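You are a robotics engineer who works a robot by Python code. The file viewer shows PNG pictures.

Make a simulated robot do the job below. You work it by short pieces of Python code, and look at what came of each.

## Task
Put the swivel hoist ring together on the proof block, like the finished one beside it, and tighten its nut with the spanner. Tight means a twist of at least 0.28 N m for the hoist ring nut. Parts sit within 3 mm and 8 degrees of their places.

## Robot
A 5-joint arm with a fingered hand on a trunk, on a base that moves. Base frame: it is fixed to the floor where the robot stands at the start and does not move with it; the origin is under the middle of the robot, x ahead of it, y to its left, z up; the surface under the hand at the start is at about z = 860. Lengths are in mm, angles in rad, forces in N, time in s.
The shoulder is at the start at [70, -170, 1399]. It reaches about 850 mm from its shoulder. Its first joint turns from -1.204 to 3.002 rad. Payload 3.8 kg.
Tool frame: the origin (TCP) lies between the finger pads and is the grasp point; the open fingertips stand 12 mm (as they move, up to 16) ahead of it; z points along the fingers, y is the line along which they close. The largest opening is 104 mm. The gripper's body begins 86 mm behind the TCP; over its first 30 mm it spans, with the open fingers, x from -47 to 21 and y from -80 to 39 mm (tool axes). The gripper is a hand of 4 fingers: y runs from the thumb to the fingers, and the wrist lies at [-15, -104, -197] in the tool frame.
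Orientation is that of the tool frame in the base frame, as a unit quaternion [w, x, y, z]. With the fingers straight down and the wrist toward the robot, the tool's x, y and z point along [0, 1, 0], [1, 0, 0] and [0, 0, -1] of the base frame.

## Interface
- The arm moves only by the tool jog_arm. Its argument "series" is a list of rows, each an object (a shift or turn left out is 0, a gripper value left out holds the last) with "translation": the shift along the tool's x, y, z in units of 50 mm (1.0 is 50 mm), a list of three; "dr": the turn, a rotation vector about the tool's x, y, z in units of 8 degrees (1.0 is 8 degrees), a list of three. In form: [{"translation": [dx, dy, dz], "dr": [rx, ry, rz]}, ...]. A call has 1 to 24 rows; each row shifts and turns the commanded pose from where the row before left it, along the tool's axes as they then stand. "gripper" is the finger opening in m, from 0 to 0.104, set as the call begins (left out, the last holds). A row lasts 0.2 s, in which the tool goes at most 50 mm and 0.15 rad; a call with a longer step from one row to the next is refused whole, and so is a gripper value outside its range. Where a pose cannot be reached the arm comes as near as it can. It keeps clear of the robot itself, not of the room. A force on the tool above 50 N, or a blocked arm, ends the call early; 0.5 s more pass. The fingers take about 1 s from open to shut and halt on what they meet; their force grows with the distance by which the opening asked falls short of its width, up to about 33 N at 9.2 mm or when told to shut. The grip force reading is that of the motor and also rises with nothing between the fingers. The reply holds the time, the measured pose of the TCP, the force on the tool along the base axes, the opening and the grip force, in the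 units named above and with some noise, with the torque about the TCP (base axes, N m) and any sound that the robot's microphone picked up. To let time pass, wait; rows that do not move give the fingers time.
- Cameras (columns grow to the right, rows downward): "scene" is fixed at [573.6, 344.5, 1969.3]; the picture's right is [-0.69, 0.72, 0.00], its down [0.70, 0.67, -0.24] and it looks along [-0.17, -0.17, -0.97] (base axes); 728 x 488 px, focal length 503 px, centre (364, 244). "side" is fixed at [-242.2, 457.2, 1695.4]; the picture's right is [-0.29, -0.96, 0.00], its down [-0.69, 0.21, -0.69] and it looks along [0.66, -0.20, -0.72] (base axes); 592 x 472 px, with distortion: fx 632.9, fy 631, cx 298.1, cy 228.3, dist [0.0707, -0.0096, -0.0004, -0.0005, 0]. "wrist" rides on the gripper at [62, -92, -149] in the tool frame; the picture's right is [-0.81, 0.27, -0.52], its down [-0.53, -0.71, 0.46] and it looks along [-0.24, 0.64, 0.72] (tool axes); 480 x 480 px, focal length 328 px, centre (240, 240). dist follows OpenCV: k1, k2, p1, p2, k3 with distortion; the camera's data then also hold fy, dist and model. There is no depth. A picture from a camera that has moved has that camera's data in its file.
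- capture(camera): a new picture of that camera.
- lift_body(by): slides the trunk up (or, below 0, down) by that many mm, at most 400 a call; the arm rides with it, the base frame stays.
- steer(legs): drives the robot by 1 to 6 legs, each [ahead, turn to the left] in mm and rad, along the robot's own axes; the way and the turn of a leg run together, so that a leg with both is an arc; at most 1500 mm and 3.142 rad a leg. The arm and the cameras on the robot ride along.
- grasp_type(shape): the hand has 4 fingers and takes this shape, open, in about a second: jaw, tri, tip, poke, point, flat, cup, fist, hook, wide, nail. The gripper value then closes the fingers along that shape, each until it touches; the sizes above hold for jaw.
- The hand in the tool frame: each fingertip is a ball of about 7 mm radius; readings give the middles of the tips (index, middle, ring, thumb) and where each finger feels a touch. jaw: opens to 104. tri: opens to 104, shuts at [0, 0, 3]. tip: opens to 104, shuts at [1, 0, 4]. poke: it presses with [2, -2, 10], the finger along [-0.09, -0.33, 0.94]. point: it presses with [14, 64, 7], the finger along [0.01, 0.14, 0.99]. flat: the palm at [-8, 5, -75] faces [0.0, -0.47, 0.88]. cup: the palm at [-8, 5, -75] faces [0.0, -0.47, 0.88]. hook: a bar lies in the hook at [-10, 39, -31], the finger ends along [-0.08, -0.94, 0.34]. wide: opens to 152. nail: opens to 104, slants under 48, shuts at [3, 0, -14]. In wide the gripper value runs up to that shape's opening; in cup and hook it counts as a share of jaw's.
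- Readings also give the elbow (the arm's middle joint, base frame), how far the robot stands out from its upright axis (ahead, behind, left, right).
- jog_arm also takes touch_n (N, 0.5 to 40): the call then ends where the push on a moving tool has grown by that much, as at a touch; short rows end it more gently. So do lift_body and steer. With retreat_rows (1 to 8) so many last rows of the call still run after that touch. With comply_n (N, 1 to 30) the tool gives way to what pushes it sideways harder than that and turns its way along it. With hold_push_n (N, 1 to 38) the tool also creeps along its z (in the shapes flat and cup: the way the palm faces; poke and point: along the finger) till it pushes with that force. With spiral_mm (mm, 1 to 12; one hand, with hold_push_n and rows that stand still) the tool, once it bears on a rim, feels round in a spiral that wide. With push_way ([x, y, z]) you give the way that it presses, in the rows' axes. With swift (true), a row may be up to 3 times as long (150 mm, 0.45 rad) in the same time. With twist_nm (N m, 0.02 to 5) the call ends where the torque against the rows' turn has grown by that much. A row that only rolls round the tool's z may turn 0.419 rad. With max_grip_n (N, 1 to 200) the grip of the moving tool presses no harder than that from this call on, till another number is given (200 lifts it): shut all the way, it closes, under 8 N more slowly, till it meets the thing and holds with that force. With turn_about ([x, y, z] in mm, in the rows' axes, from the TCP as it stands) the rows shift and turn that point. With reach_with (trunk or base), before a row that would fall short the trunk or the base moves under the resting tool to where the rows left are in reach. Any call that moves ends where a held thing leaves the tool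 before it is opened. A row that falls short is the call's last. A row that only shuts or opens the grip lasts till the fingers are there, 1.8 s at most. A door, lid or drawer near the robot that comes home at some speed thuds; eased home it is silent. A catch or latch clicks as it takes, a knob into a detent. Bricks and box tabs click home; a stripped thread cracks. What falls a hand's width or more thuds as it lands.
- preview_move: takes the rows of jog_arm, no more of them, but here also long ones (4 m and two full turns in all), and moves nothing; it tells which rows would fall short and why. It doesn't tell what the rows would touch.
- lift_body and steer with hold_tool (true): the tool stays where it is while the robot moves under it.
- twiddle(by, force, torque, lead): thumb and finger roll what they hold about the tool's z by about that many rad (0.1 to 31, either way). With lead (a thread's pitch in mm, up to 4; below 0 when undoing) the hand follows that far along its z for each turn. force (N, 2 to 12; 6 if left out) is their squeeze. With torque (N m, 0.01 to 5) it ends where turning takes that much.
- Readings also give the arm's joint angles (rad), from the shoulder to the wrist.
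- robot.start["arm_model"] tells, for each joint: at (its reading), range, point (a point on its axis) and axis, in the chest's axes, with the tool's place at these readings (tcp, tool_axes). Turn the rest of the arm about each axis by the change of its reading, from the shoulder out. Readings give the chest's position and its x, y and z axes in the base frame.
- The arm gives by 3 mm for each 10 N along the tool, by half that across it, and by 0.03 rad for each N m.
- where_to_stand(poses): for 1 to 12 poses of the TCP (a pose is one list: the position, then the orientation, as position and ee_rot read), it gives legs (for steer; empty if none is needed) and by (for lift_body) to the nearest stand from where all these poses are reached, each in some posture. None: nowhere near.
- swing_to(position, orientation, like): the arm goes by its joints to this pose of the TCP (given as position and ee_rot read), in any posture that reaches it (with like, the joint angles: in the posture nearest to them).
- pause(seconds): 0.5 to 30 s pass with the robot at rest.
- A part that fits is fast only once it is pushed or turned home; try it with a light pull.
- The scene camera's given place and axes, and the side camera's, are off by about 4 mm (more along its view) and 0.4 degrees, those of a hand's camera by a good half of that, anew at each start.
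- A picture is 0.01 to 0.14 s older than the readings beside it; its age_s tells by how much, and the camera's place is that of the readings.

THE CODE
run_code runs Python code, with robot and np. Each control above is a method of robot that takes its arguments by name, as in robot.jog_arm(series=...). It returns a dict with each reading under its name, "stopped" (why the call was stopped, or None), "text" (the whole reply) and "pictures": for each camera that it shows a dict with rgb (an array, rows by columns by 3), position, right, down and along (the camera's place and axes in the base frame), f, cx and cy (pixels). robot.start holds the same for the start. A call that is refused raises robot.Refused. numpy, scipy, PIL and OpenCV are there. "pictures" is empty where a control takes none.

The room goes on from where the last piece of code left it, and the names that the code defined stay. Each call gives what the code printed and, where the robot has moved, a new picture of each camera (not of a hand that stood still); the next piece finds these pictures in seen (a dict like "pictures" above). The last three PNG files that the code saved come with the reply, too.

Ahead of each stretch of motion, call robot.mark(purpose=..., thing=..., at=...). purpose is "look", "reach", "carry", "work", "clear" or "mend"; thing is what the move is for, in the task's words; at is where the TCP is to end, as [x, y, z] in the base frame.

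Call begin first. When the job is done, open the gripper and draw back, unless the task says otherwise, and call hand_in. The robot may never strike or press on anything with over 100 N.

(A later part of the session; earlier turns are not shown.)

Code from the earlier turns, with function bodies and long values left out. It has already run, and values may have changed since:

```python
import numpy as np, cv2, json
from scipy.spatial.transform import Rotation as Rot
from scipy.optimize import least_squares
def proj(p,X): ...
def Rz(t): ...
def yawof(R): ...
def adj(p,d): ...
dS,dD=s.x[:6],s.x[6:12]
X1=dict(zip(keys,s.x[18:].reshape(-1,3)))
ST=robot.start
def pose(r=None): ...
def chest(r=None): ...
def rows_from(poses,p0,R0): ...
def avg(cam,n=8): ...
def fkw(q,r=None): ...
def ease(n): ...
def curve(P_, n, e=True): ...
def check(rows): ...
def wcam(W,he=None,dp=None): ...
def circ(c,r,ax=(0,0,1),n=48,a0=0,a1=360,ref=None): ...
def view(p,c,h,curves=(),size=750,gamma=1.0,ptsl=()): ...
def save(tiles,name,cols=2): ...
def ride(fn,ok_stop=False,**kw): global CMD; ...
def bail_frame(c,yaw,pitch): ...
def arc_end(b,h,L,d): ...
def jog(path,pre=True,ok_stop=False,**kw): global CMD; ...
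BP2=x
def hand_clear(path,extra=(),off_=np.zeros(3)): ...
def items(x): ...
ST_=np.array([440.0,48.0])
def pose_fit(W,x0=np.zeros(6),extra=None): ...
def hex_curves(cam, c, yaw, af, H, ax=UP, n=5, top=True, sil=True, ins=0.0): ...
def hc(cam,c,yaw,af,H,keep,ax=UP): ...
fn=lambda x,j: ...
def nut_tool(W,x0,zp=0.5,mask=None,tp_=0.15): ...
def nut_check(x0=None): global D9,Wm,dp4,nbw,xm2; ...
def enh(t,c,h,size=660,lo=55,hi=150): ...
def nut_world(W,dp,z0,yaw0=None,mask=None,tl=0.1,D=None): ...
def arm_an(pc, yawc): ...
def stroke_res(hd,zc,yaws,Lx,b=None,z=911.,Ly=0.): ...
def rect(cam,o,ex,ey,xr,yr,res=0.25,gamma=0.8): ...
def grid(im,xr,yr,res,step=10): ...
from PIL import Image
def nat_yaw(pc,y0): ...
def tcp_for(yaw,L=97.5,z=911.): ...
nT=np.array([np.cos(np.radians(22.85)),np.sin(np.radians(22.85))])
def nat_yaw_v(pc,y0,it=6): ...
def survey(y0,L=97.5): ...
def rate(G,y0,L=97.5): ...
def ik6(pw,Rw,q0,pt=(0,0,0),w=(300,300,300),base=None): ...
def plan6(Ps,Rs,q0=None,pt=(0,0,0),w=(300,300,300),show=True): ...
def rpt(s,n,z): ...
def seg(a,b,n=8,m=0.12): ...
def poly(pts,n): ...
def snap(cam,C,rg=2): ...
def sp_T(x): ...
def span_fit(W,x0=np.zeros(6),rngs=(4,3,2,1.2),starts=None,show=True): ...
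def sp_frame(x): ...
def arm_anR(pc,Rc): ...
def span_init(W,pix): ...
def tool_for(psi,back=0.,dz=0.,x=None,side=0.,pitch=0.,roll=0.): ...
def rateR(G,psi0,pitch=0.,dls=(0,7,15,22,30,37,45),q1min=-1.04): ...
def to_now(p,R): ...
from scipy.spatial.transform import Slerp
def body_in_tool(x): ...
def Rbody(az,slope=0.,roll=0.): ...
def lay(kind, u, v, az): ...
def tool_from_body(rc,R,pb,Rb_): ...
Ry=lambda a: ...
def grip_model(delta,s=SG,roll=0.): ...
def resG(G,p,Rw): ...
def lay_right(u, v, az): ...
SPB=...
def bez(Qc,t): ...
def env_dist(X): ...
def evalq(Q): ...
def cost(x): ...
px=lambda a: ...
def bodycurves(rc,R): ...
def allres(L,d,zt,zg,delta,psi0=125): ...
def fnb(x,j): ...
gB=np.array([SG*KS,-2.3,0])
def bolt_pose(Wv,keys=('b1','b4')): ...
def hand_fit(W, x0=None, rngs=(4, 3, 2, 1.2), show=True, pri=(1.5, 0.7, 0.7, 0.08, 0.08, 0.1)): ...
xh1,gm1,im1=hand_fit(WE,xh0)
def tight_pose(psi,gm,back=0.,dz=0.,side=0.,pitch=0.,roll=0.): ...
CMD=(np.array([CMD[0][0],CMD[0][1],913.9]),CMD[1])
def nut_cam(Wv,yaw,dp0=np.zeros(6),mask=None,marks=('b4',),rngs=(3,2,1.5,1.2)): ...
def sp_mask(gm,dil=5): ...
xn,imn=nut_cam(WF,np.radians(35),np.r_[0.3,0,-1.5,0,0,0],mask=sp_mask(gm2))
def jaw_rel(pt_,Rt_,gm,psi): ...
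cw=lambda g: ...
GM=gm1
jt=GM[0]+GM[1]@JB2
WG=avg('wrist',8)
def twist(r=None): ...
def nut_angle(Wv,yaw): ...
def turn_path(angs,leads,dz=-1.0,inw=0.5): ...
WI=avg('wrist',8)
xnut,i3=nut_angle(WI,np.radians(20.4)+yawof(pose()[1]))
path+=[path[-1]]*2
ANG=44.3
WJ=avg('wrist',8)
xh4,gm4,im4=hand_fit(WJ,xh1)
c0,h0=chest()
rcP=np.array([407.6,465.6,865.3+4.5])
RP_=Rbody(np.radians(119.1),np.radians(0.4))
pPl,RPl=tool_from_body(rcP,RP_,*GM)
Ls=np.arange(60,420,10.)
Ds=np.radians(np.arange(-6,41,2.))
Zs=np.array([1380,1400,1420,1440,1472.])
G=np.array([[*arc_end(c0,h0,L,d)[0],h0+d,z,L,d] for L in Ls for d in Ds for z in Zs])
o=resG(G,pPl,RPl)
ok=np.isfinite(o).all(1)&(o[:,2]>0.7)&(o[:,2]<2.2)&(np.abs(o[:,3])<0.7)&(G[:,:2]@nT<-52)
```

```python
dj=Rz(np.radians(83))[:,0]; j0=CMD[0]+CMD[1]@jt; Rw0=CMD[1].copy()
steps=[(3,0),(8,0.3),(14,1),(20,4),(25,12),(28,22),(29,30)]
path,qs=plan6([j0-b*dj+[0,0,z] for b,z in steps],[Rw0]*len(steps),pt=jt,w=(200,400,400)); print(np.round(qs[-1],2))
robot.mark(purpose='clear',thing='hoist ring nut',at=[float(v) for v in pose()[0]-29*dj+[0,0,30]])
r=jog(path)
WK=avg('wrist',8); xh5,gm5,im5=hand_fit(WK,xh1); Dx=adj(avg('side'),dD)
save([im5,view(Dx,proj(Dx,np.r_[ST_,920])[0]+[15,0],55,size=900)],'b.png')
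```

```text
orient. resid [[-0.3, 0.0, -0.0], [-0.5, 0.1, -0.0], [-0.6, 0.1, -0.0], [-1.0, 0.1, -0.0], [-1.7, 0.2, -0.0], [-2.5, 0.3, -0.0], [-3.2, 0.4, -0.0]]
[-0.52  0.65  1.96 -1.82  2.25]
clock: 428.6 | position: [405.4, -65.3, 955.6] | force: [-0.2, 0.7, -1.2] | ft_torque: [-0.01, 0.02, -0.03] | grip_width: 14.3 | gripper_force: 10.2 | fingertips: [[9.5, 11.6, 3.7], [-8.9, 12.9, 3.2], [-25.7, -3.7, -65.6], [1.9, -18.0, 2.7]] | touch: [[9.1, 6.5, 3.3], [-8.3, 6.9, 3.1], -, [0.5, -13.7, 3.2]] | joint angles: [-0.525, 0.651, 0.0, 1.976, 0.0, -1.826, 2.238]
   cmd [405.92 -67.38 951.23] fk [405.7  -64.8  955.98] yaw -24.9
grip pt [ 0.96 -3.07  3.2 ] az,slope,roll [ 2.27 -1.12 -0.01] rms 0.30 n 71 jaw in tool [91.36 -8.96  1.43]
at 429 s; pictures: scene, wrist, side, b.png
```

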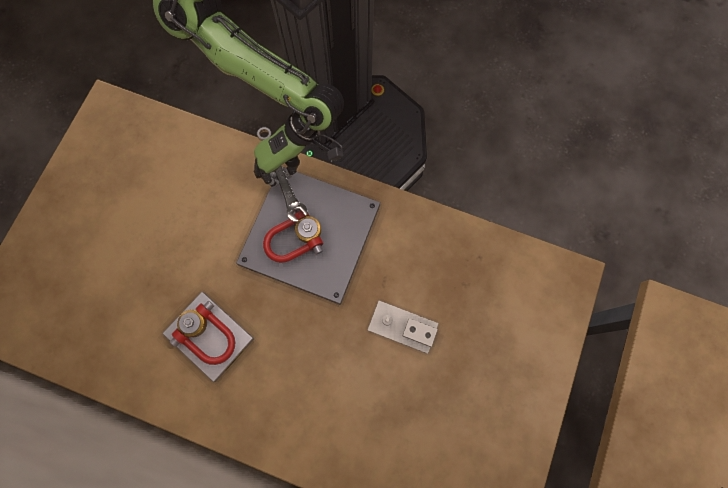

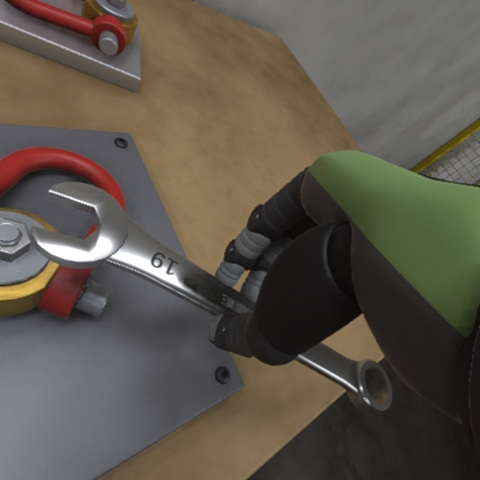

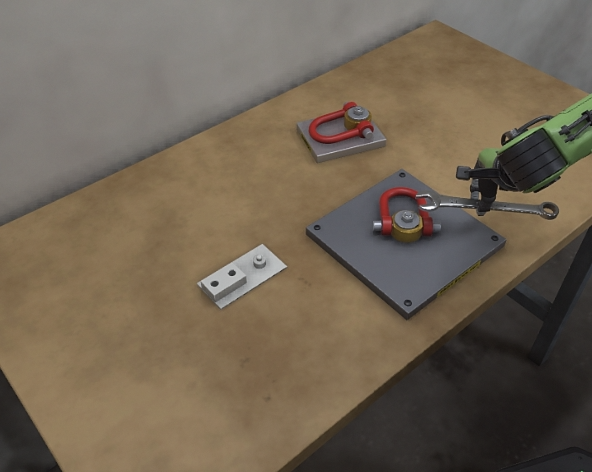

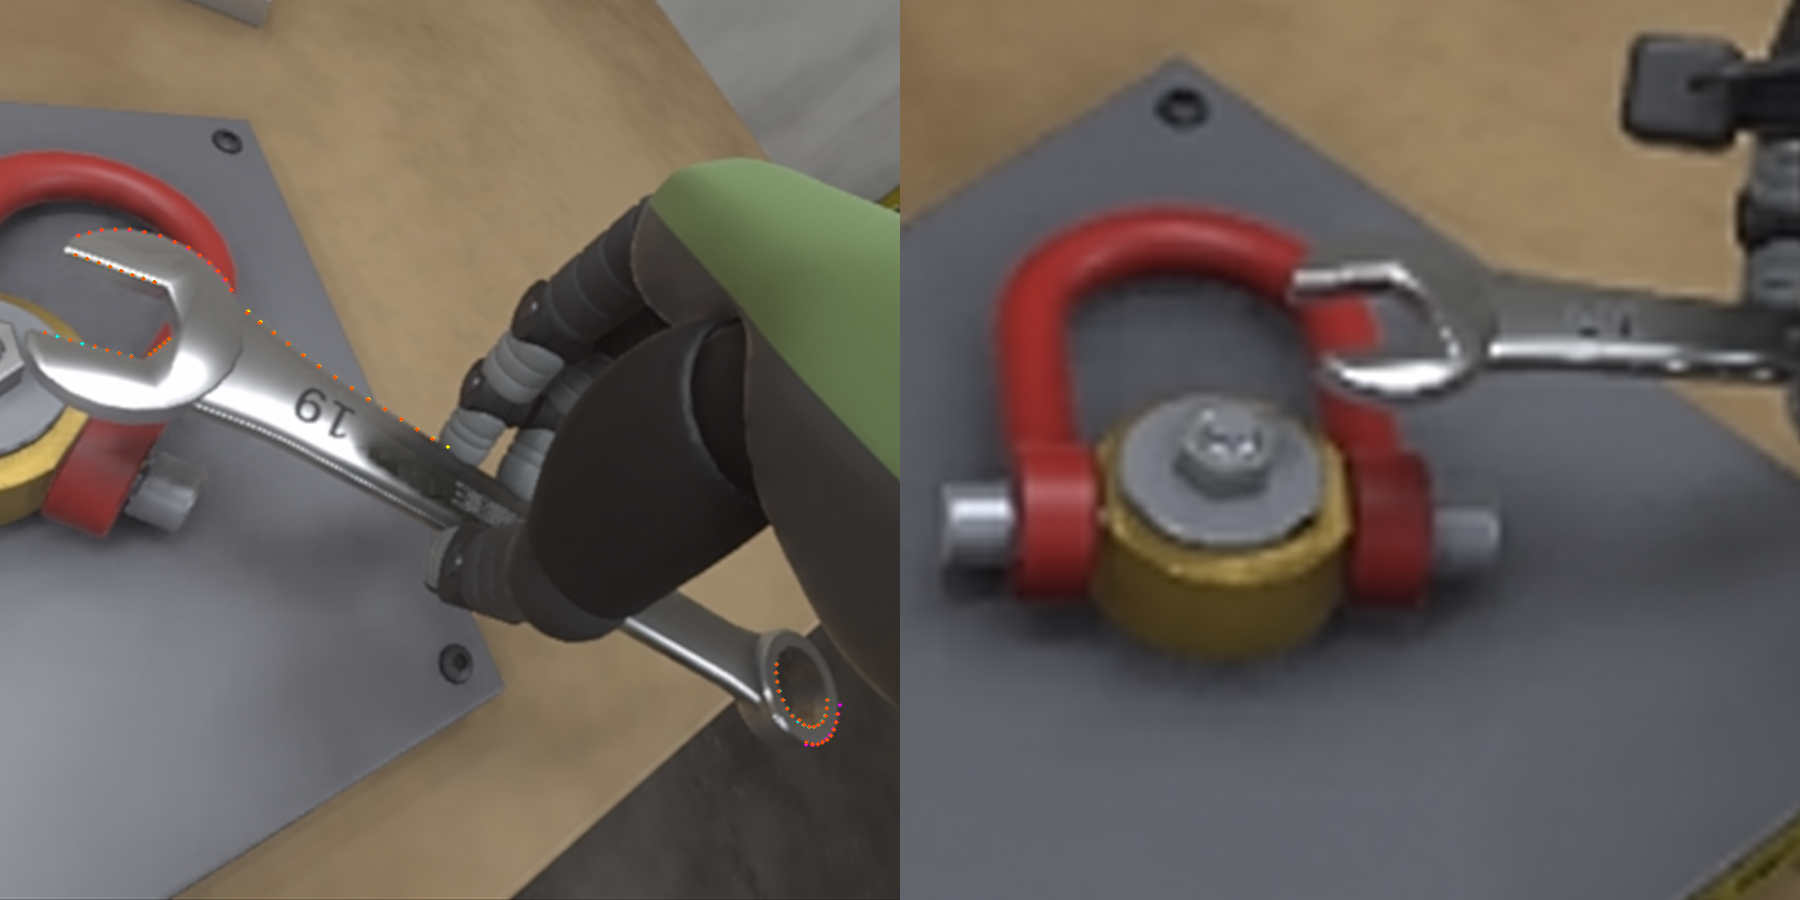

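```python
Sx=adj(avg('scene',16),dS); Dx=adj(avg('side',16),dD)
e_=np.array([np.cos(BP2[2]),np.sin(BP2[2]),0]) ; print(BP2,np.degrees(BP2[2]))
c_,e2,b2=bail_frame([BP2[0],BP2[1],896.5],BP2[2],np.arcsin(.094)); print(c_,e2,b2)
ce=np.r_[ST_,896.6]
pins=[circ(ce+s*58*e2,8.5,e2,n=16) for s in (1,-1)]+[circ(ce+s*43*e2,16.7,e2,n=24) for s in (1,-1)]
t1=rect(Sx,ce,e2,np.cross([0,0,1],e2),(-75,75),(-50,50),res=0.17); 
ms=X1['m_top']; em=np.r_[(ms-X1['m_pin1'])[:2],0]; em/=np.linalg.norm(em)
t2=rect(Sx,np.r_[ms[:2],896.6],-em,np.cross([0,0,1],-em),(-75,75),(-50,50),res=0.17)
for t in (t1,t2):
    for x in (-58,-43,43,58): cv2.line(t,(int((x+75)/0.17),0),(int((x+75)/0.17),t.shape[0]),(0,255,0),1)
save([t1,t2],'a.png'); save([view(Dx,proj(Dx,ce)[0],45,pins,size=900),view(wcam(WG,dp=xn[:6]),(90,255),115,pins,size=900,gamma=0.8)],'b.png')
```

```text
[439.68  45.99  -1.9 ] -108.57785346595202
[439.68  45.99 896.5 ] [-0.32 -0.95  0.  ] [ 0.94 -0.32 -0.09]
at 429 s; pictures: a.png, b.png
```

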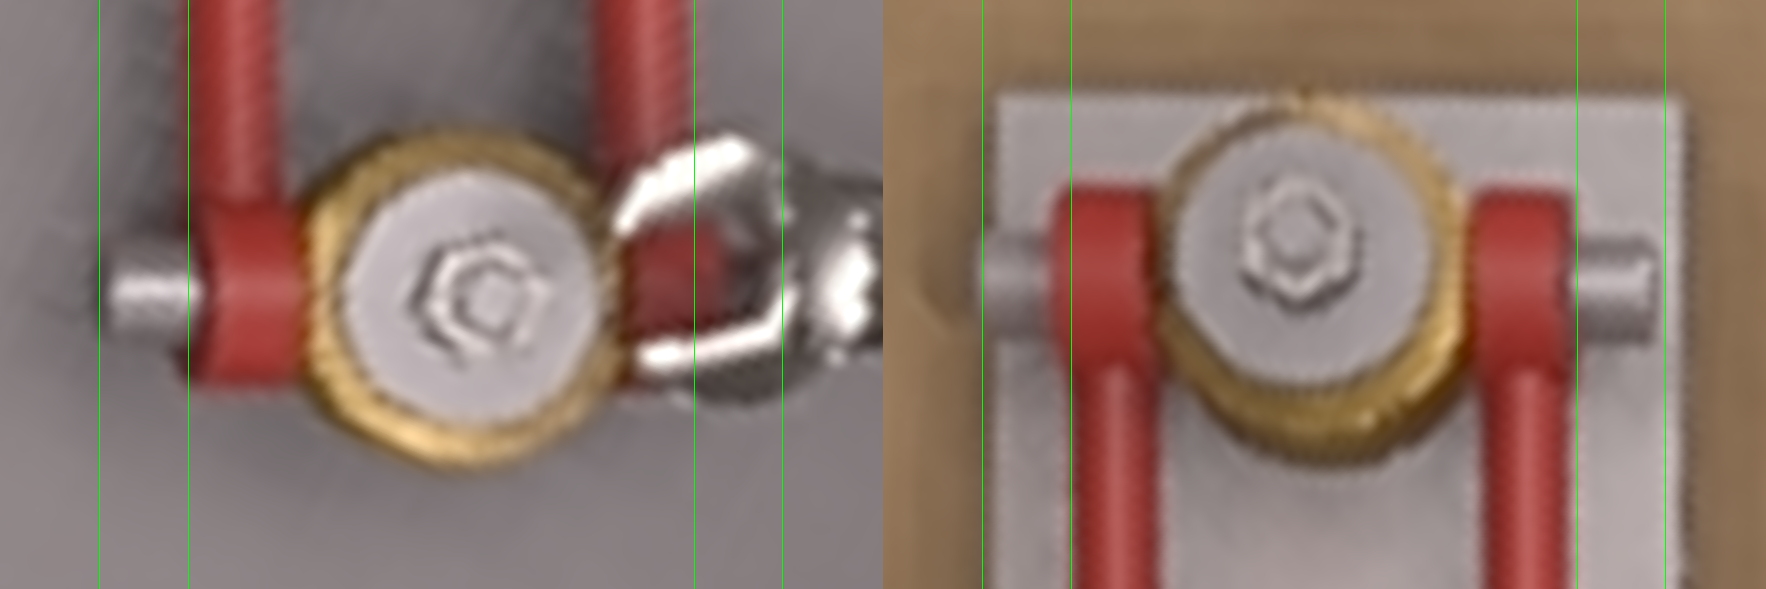

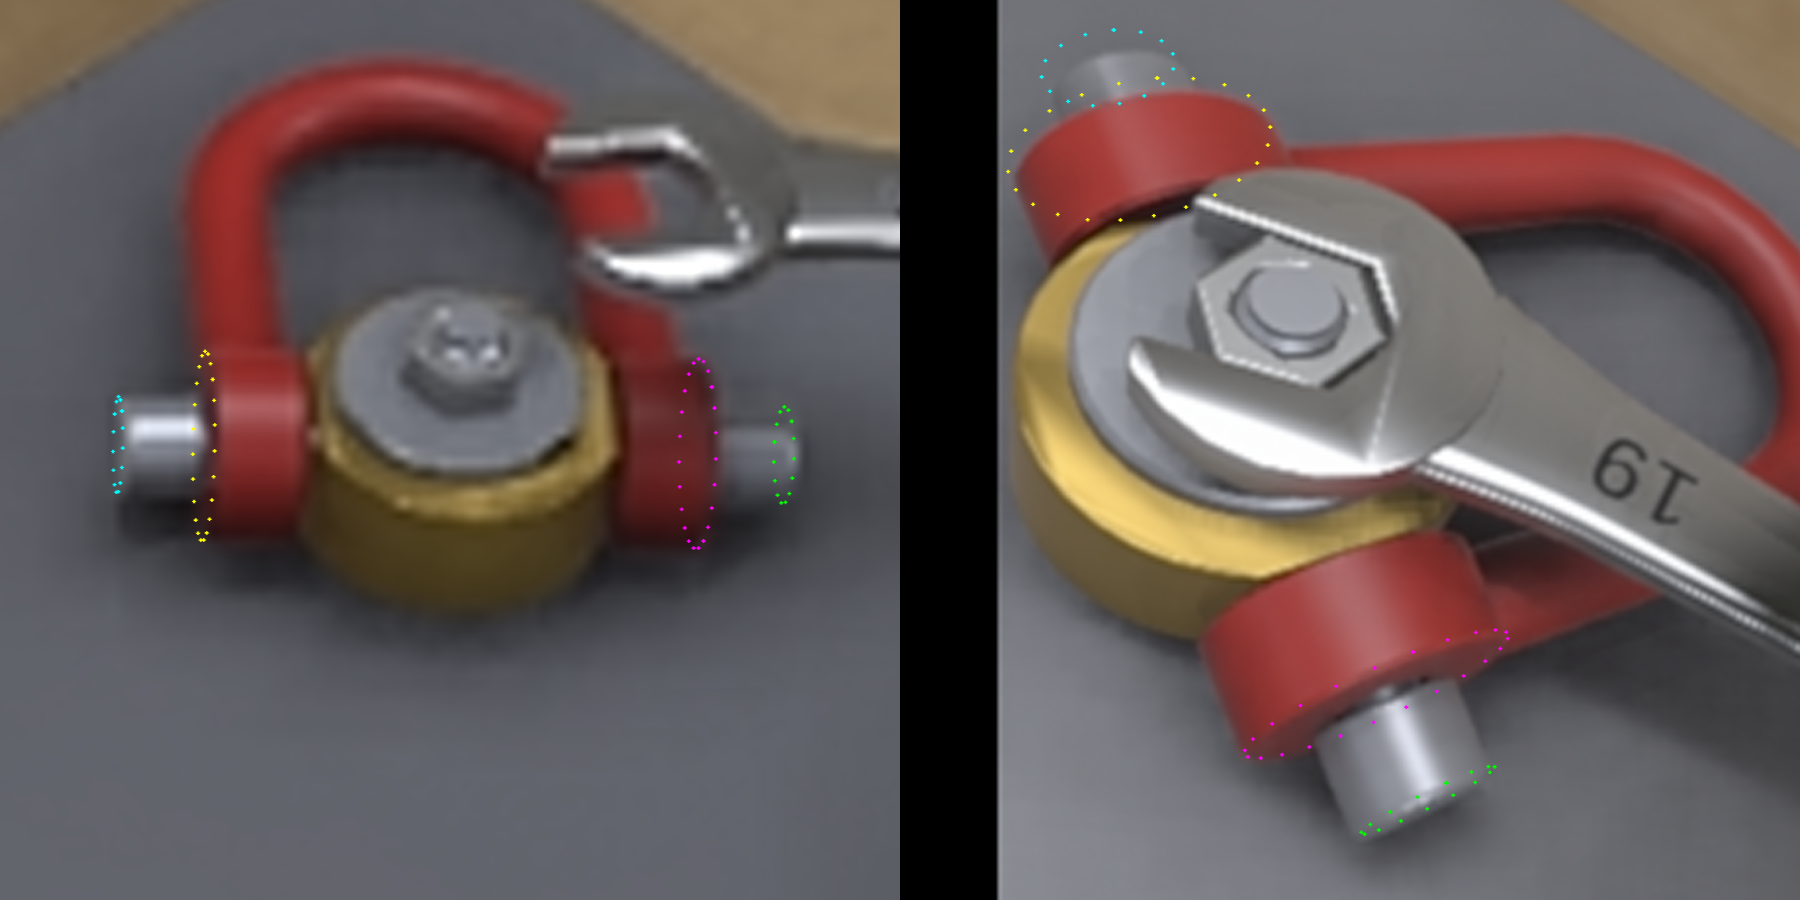

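```python
c0,h0=chest(); GMp=(0.5*(GM[0]+gm5[0]),Slerp([0,1],Rot.from_matrix([GM[1],gm5[1]]))(0.5).as_matrix())
pPl,RPl=tool_from_body(rcP,RP_,*GMp); ZD=70.
def fpl(x):
    b,h=arc_end(c0,h0,x[0],x[1]/100); o=resG(np.array([[*b,h,c0[2]-ZD]]),pPl+[0,0,4],RPl)[0]; return [o[3],(o[2]-0.9)*3]
s=least_squares(fpl,[200,31]); XP=s.x; bP,hP=arc_end(c0,h0,XP[0],XP[1]/100); print(XP,bP,np.degrees(hP),bP@nT,s.fun)
qPl,e,d=ik6(pPl+[0,0,9],RPl,np.array([0.36,0.64,0.86,-1.0,1.4]),base=(np.r_[bP,c0[2]-ZD],hP)); pM,RM_=fkw(qPl); print(qPl,e,pM,np.degrees(yawof(RM_)))
n=12; P_=curve([CMD[0],CMD[0]+[10,60,14],pM+[-70,-50,14],pM],n); sl=Slerp([0,1],Rot.from_matrix([CMD[1],RM_]))
path,qs=plan6(P_,[sl(t).as_matrix() for t in ease(n)],w=(300,300,120))
SPT=GMp[0]+SPB@GMp[1].T
for (p,R),q in zip(path,qs):
    X=p+SPT@R.T; a,b=env_dist(X); print(p.round(0),q.round(2),'asm %.0f'%a.min(),'zmin %.0f'%X[:,2].min(),np.degrees(Rot.from_matrix(R@GMp[1]).as_euler('ZYX')).round(1))
print(hand_clear(path),check(rows_from(path,*CMD)))
```

```text
[205.11  31.45] [-64.73 -60.11] 108.11577051390398 -82.99176844853139 [-0. -0.]
[ 0.33  0.65  0.92 -1.11  1.24] [-0.27 -0.16  0.1 ] [563.28 199.61 951.64] 8.787866315028337
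orient. resid [[0.2, -0.1, 0.2], [0.2, -0.0, 0.2], [0.2, -0.0, 0.1], [0.1, -0.0, 0.1], [0.1, -0.0, 0.0], [0.1, 0.0, -0.0], [0.1, 0.0, -0.1], [0.1, 0.0, -0.1], [0.1, 0.0, -0.1], [0.0, 0.0, -0.0], [0.0, 0.0, -0.0], [0.0, -0.0, 0.0]]
[409. -52. 954.] [-0.49  0.65  1.95 -1.81  2.21] asm 20 zmin 942 [68.1 -1.2 -3.7]
[416. -31. 957.] [-0.44  0.65  1.92 -1.8   2.14] asm 23 zmin 945 [70.5 -1.  -3.5]
[425.  -7. 959.] [-0.38  0.66  1.87 -1.78  2.07] asm 25 zmin 948 [73.4 -0.8 -3.2]
[437.  20. 961.] [-0.31  0.67  1.81 -1.74  1.98] asm 30 zmin 950 [76.7 -0.6 -2.9]
[451.  48. 962.] [-0.23  0.67  1.73 -1.69  1.88] asm 27 zmin 951 [80.2 -0.3 -2.6]
[466.  77. 962.] [-0.15  0.67  1.64 -1.62  1.78] asm 31 zmin 952 [83.8 -0.1 -2.2]
[483. 105. 961.] [-0.07  0.67  1.54 -1.54  1.68] asm 38 zmin 952 [87.4  0.1 -1.8]
[500. 131. 960.] [ 0.02  0.67  1.42 -1.46  1.57] asm 51 zmin 951 [90.8  0.2 -1.4]
[518. 155. 959.] [ 0.11  0.66  1.29 -1.37  1.48] asm 53 zmin 950 [94.1  0.3 -1.1]
[535. 175. 956.] [ 0.19  0.66  1.16 -1.27  1.38] asm 54 zmin 948 [96.9  0.4 -0.8]
[551. 190. 954.] [ 0.27  0.66  1.04 -1.19  1.3 ] asm 64 zmin 946 [99.2  0.5 -0.5]
[563. 200. 952.] [ 0.33  0.65  0.92 -1.11  1.24] asm 75 zmin 943 [101.    0.6  -0.3]
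[57, 44, 37, 26, 23, 32, 44, 63, 68, 66, 63, 61] True
at 429 s; pictures: scene, wrist, side
```

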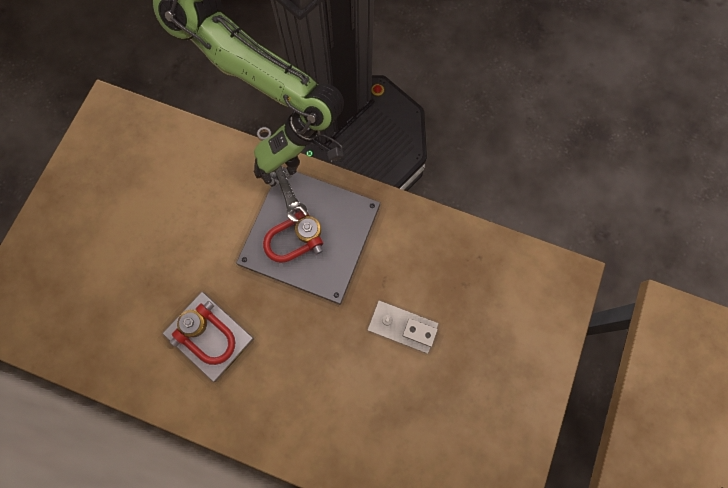

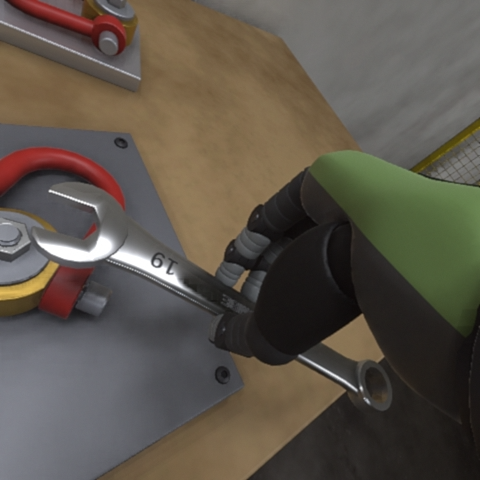

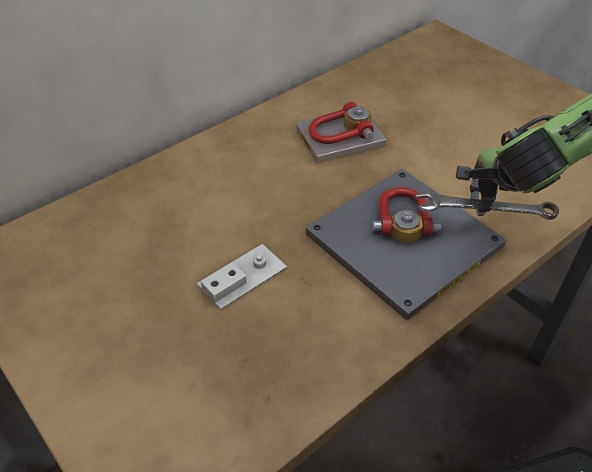

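```python
robot.mark(purpose='carry',thing='spanner',at=[float(v) for v in pPl])
r=jog(path)
assert ST['grip_width']>11
ride(robot.steer,legs=[[float(XP[0]),float(XP[1]/100)]])
WL=avg('wrist',6); xh6,gm6,im6=hand_fit(WL,xh5); p_,R_=pose()
print('ring now',p_+R_@gm6[0],np.degrees(Rot.from_matrix(R_@gm6[1]).as_euler('ZYX')),'target',rcP); save([im6],'b.png',1)
```

```text
clock: 431.5 | position: [558.6, 201.9, 955.5] | force: [0.5, 0.4, -1.3] | ft_torque: [0.03, -0.02, 0.01] | grip_width: 13.9 | gripper_force: 10.1 | fingertips: [[9.4, 10.7, 3.8], [-7.7, 13.3, 2.0], [-25.7, -3.7, -65.6], [-0.3, -17.8, 2.4]] | touch: [[9.3, 6.5, 3.6], [-8.1, 8.3, 3.1], -, [-0.3, -13.1, 2.9]] | joint angles: [0.328, 0.653, 0.0, 0.953, 0.0, -1.134, 1.229]
   cmd [563.28 199.61 951.64] fk [558.64 202.29 956.38] yaw 9.5
clock: 433.8 | position: [350.1, 565.0, 956.4] | force: [-0.5, -1.4, -1.4] | ft_torque: [-0.03, 0.0, 0.03] | grip_width: 13.9 | gripper_force: 10.1 | fingertips: [[9.0, 12.3, 4.1], [-7.7, 13.3, 2.0], [-25.7, -3.7, -65.6], [0.9, -18.2, 3.7]] | touch: [[9.2, 8.1, 4.0], [-9.2, 8.3, 2.5], -, [0.3, -12.0, 2.3]] | joint angles: [0.323, 0.653, 0.0, 0.956, 0.0, -1.127, 1.225]
   chest [ -65.2  -62.2 1473.7] heading 108.35 cmd [355.95 562.74 953.34] fk [350.58 563.58 957.17]
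grip pt [ 0.88 -3.01  3.06] az,slope,roll [ 1.83 -2.07  0.84] rms 0.36 n 71 jaw in tool [91.28 -8.19 -0.25]
ring now [399.77 468.37 951.59] [119.98  -0.91   0.59] target [407.6 465.6 869.8]
at 434 s; pictures: scene, wrist, side, b.png
```

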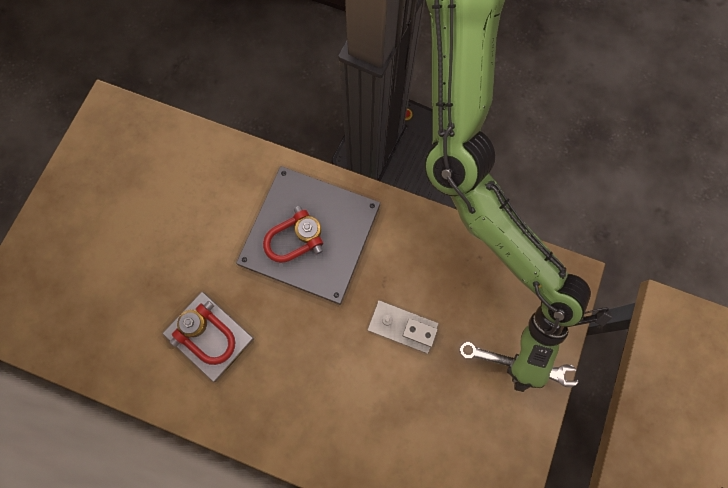

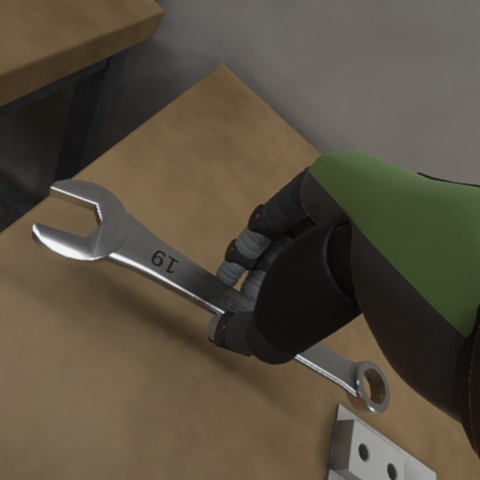

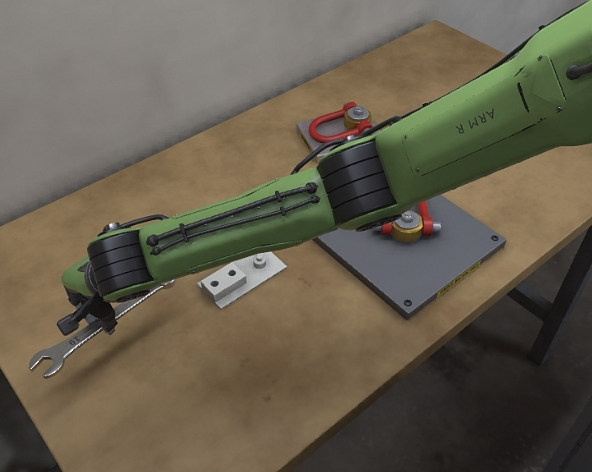

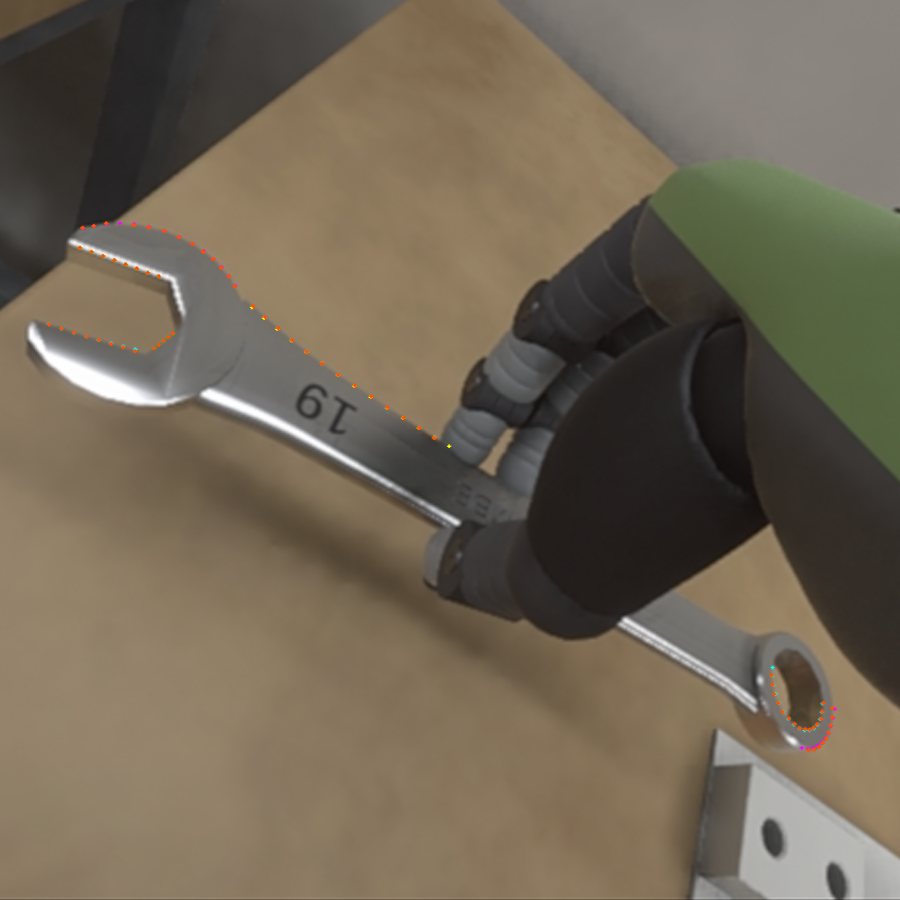

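```python
zc_=CMD[0][2]; ride(robot.lift_body,by=-68.); CMD=(np.r_[CMD[0][:2],zc_-68.],CMD[1])
p_,R_=pose(); mid_now=p_+R_@(gm6[0]+gm6[1]@gB); mid_t=rcP+RP_@gB
dv=np.r_[(mid_t-mid_now)[:2],872.8-p_[2]]; print(dv)
Rg=Rz(np.radians(119.1)-Rot.from_matrix(R_@gm6[1]).as_euler('ZYX')[0])@CMD[1]
path,qs=plan6([CMD[0]+dv*np.array([a,a,b]) for a,b in ((0.5,0.28),(0.9,0.56),(1,0.8),(1,1))],[Rg]*4,w=(300,300,150))
r=jog(path,ok_stop=True,touch_n=3.0)
WM=avg('wrist',4); Dx=adj(avg('side'),dD); p_,R_=pose()
save([view(WM,(220,280),200,size=900),view(Dx,proj(Dx,p_)[0],90,size=900)],'b.png')
```

```text
clock: 435.2 | position: [350.9, 564.8, 888.9] | force: [-0.2, -0.4, -1.8] | ft_torque: [0.02, -0.01, -0.01] | grip_width: 13.7 | gripper_force: 9.4 | fingertips: [[9.0, 12.3, 4.1], [-7.7, 13.3, 2.0], [-25.7, -3.7, -65.6], [0.3, -17.8, 3.5]] | touch: [[9.1, 6.4, 4.1], [-8.5, 8.3, 2.3], -, [0.9, -11.9, 2.7]] | joint angles: [0.325, 0.653, 0.0, 0.951, 0.0, -1.122, 1.225]
   chest [ -65.6  -60.5 1405.3] heading 108.34 cmd [355.61 564.4  884.94] fk [350.73 565.84 888.45]
[  8.51  -1.76 -16.1 ]
orient. resid [[0.2, 0.1, -0.3], [0.2, 0.1, -0.4], [0.4, 0.2, -0.6], [0.5, 0.3, -0.8]]
clock: 436.9 | position: [358.7, 563.8, 872.9] | force: [0.0, -0.6, -2.5] | ft_torque: [0.03, 0.0, -0.02] | grip_width: 13.7 | gripper_force: 10.2 | fingertips: [[9.0, 12.3, 4.1], [-7.7, 13.3, 2.0], [-25.7, -3.7, -65.6], [0.3, -17.8, 3.5]] | touch: [[9.4, 6.9, 4.5], [-9.0, 7.9, 2.7], -, [0.9, -11.4, 2.6]] | joint angles: [0.353, 0.646, 0.0, 0.852, 0.0, -1.049, 1.216] | stopped in row 4: the force on the tool changed by as much as was asked; the commanded pose now lies on the row's line, as far along as the tool got
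   cmd [363.59 562.74 874.85] fk [358.74 564.7  873.69] yaw 27.8
at 437 s; pictures: scene, wrist, side, b.png
```

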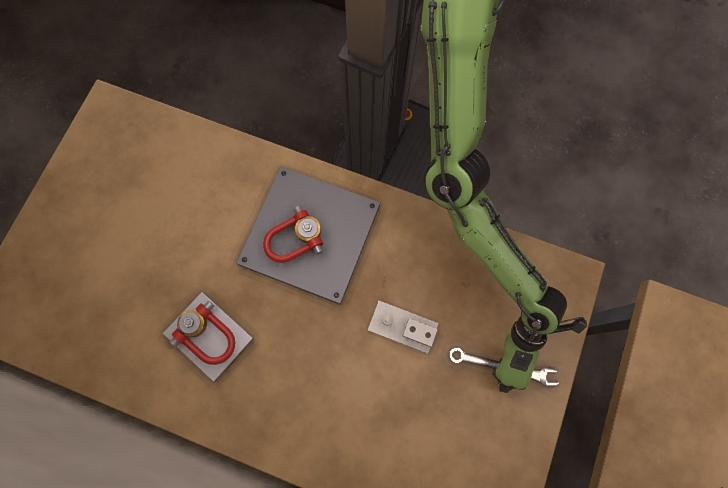

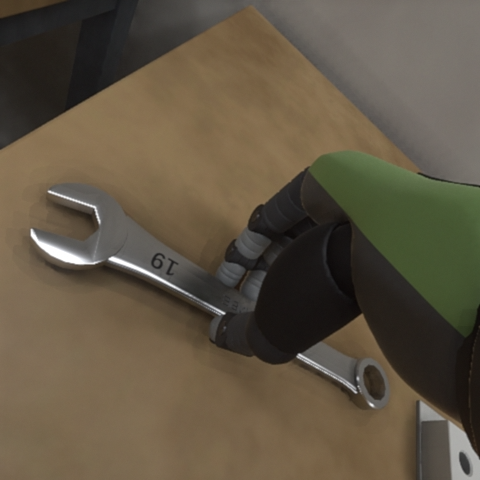

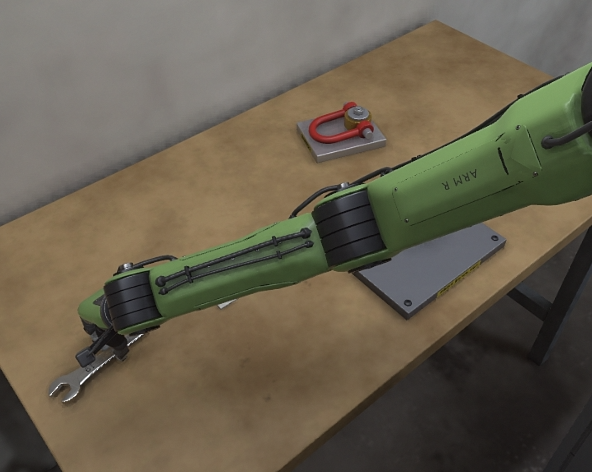

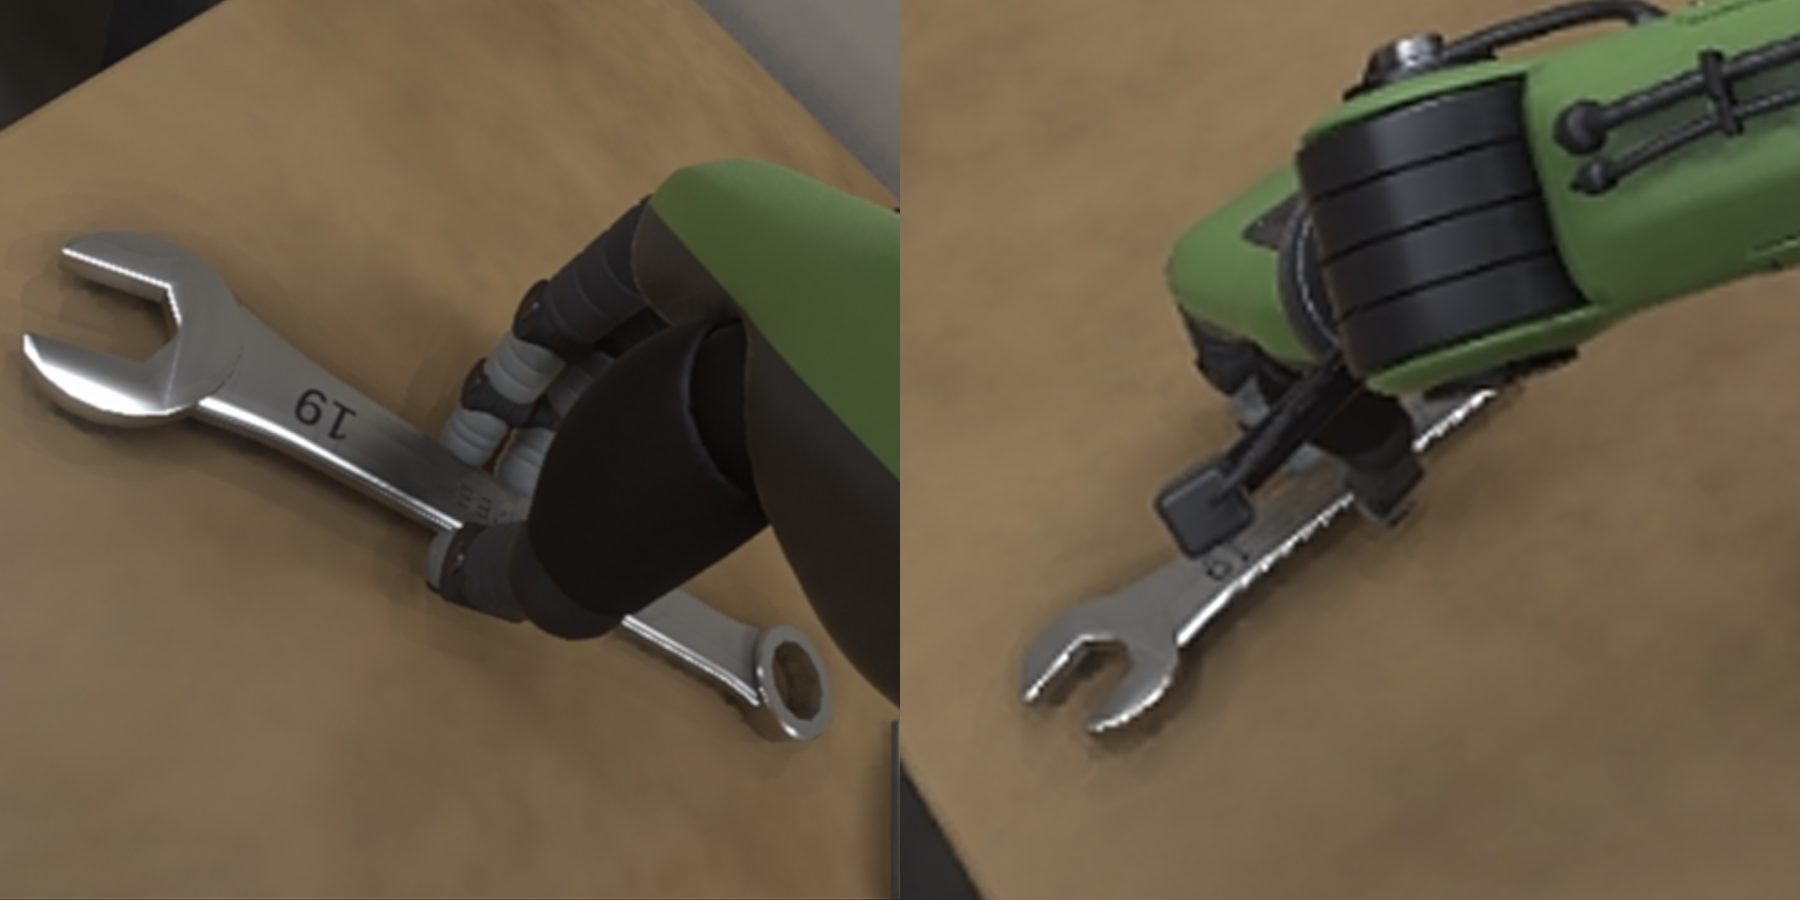

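```python
CMD=(np.array([363.9,562.7,871.0]),CMD[1])
p0=CMD[0]; back=-np.array([np.cos(np.radians(62)),np.sin(np.radians(62)),0])
Ps=[p0+[0,0,0.3],p0+[0,0,1.0],p0+[0,0,4],p0+[0,0,16]]+list(curve([p0+[0,0,16],p0+[0,0,70],p0+[0,0,130]+45*back],5))
path,qs=plan6(Ps,[CMD[1]]*len(Ps),w=(300,300,120)); print(np.round(qs[-1],2))
robot.mark(purpose='clear',thing='spanner',at=[float(v) for v in Ps[-1]])
r=jog(path,gripper=0.06)
Sx=adj(avg('scene',16),dS); Dx=adj(avg('side',16),dD); S0_=adj(dict(robot.start['pictures']['scene']),dS)
Image.fromarray(np.hstack([cv2.resize(S0_['rgb'],None,fx=1.35,fy=1.35,interpolation=cv2.INTER_CUBIC),cv2.resize(Sx['rgb'],None,fx=1.35,fy=1.35,interpolation=cv2.INTER_CUBIC)])).save('a.png')
t1=rect(Sx,ce,e2,np.cross([0,0,1],e2),(-75,75),(-45,120),res=0.2); t2=rect(Sx,np.r_[ms[:2],896.6],em,np.cross([0,0,1],em),(-75,75),(-45,120),res=0.2)
for t in (t1,t2):
    for x in (-58,58): cv2.line(t,(int((x+75)/0.2),0),(int((x+75)/0.2),t.shape[0]),(0,255,0),1)
save([t1,t2],'b.png')
cp=proj(Sx,rcP+RP_@gB)[0]; save([view(S0_,cp,70,bodycurves(rcP-[0,0,4.5],RP_),size=800),view(Sx,cp,70,bodycurves(rcP-[0,0,4.5],RP_),size=800)],'c.png')
```

```text
orient. resid [[0.1, 0.1, -0.3], [0.1, 0.1, -0.3], [-0.0, -0.0, 0.0], [-0.5, -0.3, 1.1], [-1.2, -0.7, 2.7], [-2.3, -1.4, 5.2], [-3.6, -2.2, 7.8], [-4.8, -3.0, 10.0], [-5.6, -3.5, 11.4]]
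[ 0.2   0.77  1.47 -1.7   1.43]
clock: 439.1 | position: [338.3, 522.2, 1003.7] | force: [0.4, -0.6, -0.1] | ft_torque: [-0.01, -0.02, 0.02] | grip_width: 60.7 | gripper_force: 0.0 | fingertips: [[8.2, 37.4, 3.9], [-8.1, 36.8, 3.8], [-25.2, -6.6, -56.7], [0.4, -37.9, 2.8]] | joint angles: [0.199, 0.77, 0.0, 1.482, 0.0, -1.702, 1.41]
   cmd [ 342.76  522.99 1000.99] fk [ 339.45  523.07 1003.37] yaw 16.9
at 439 s; pictures: scene, wrist, side, a.png, b.png, c.png
```

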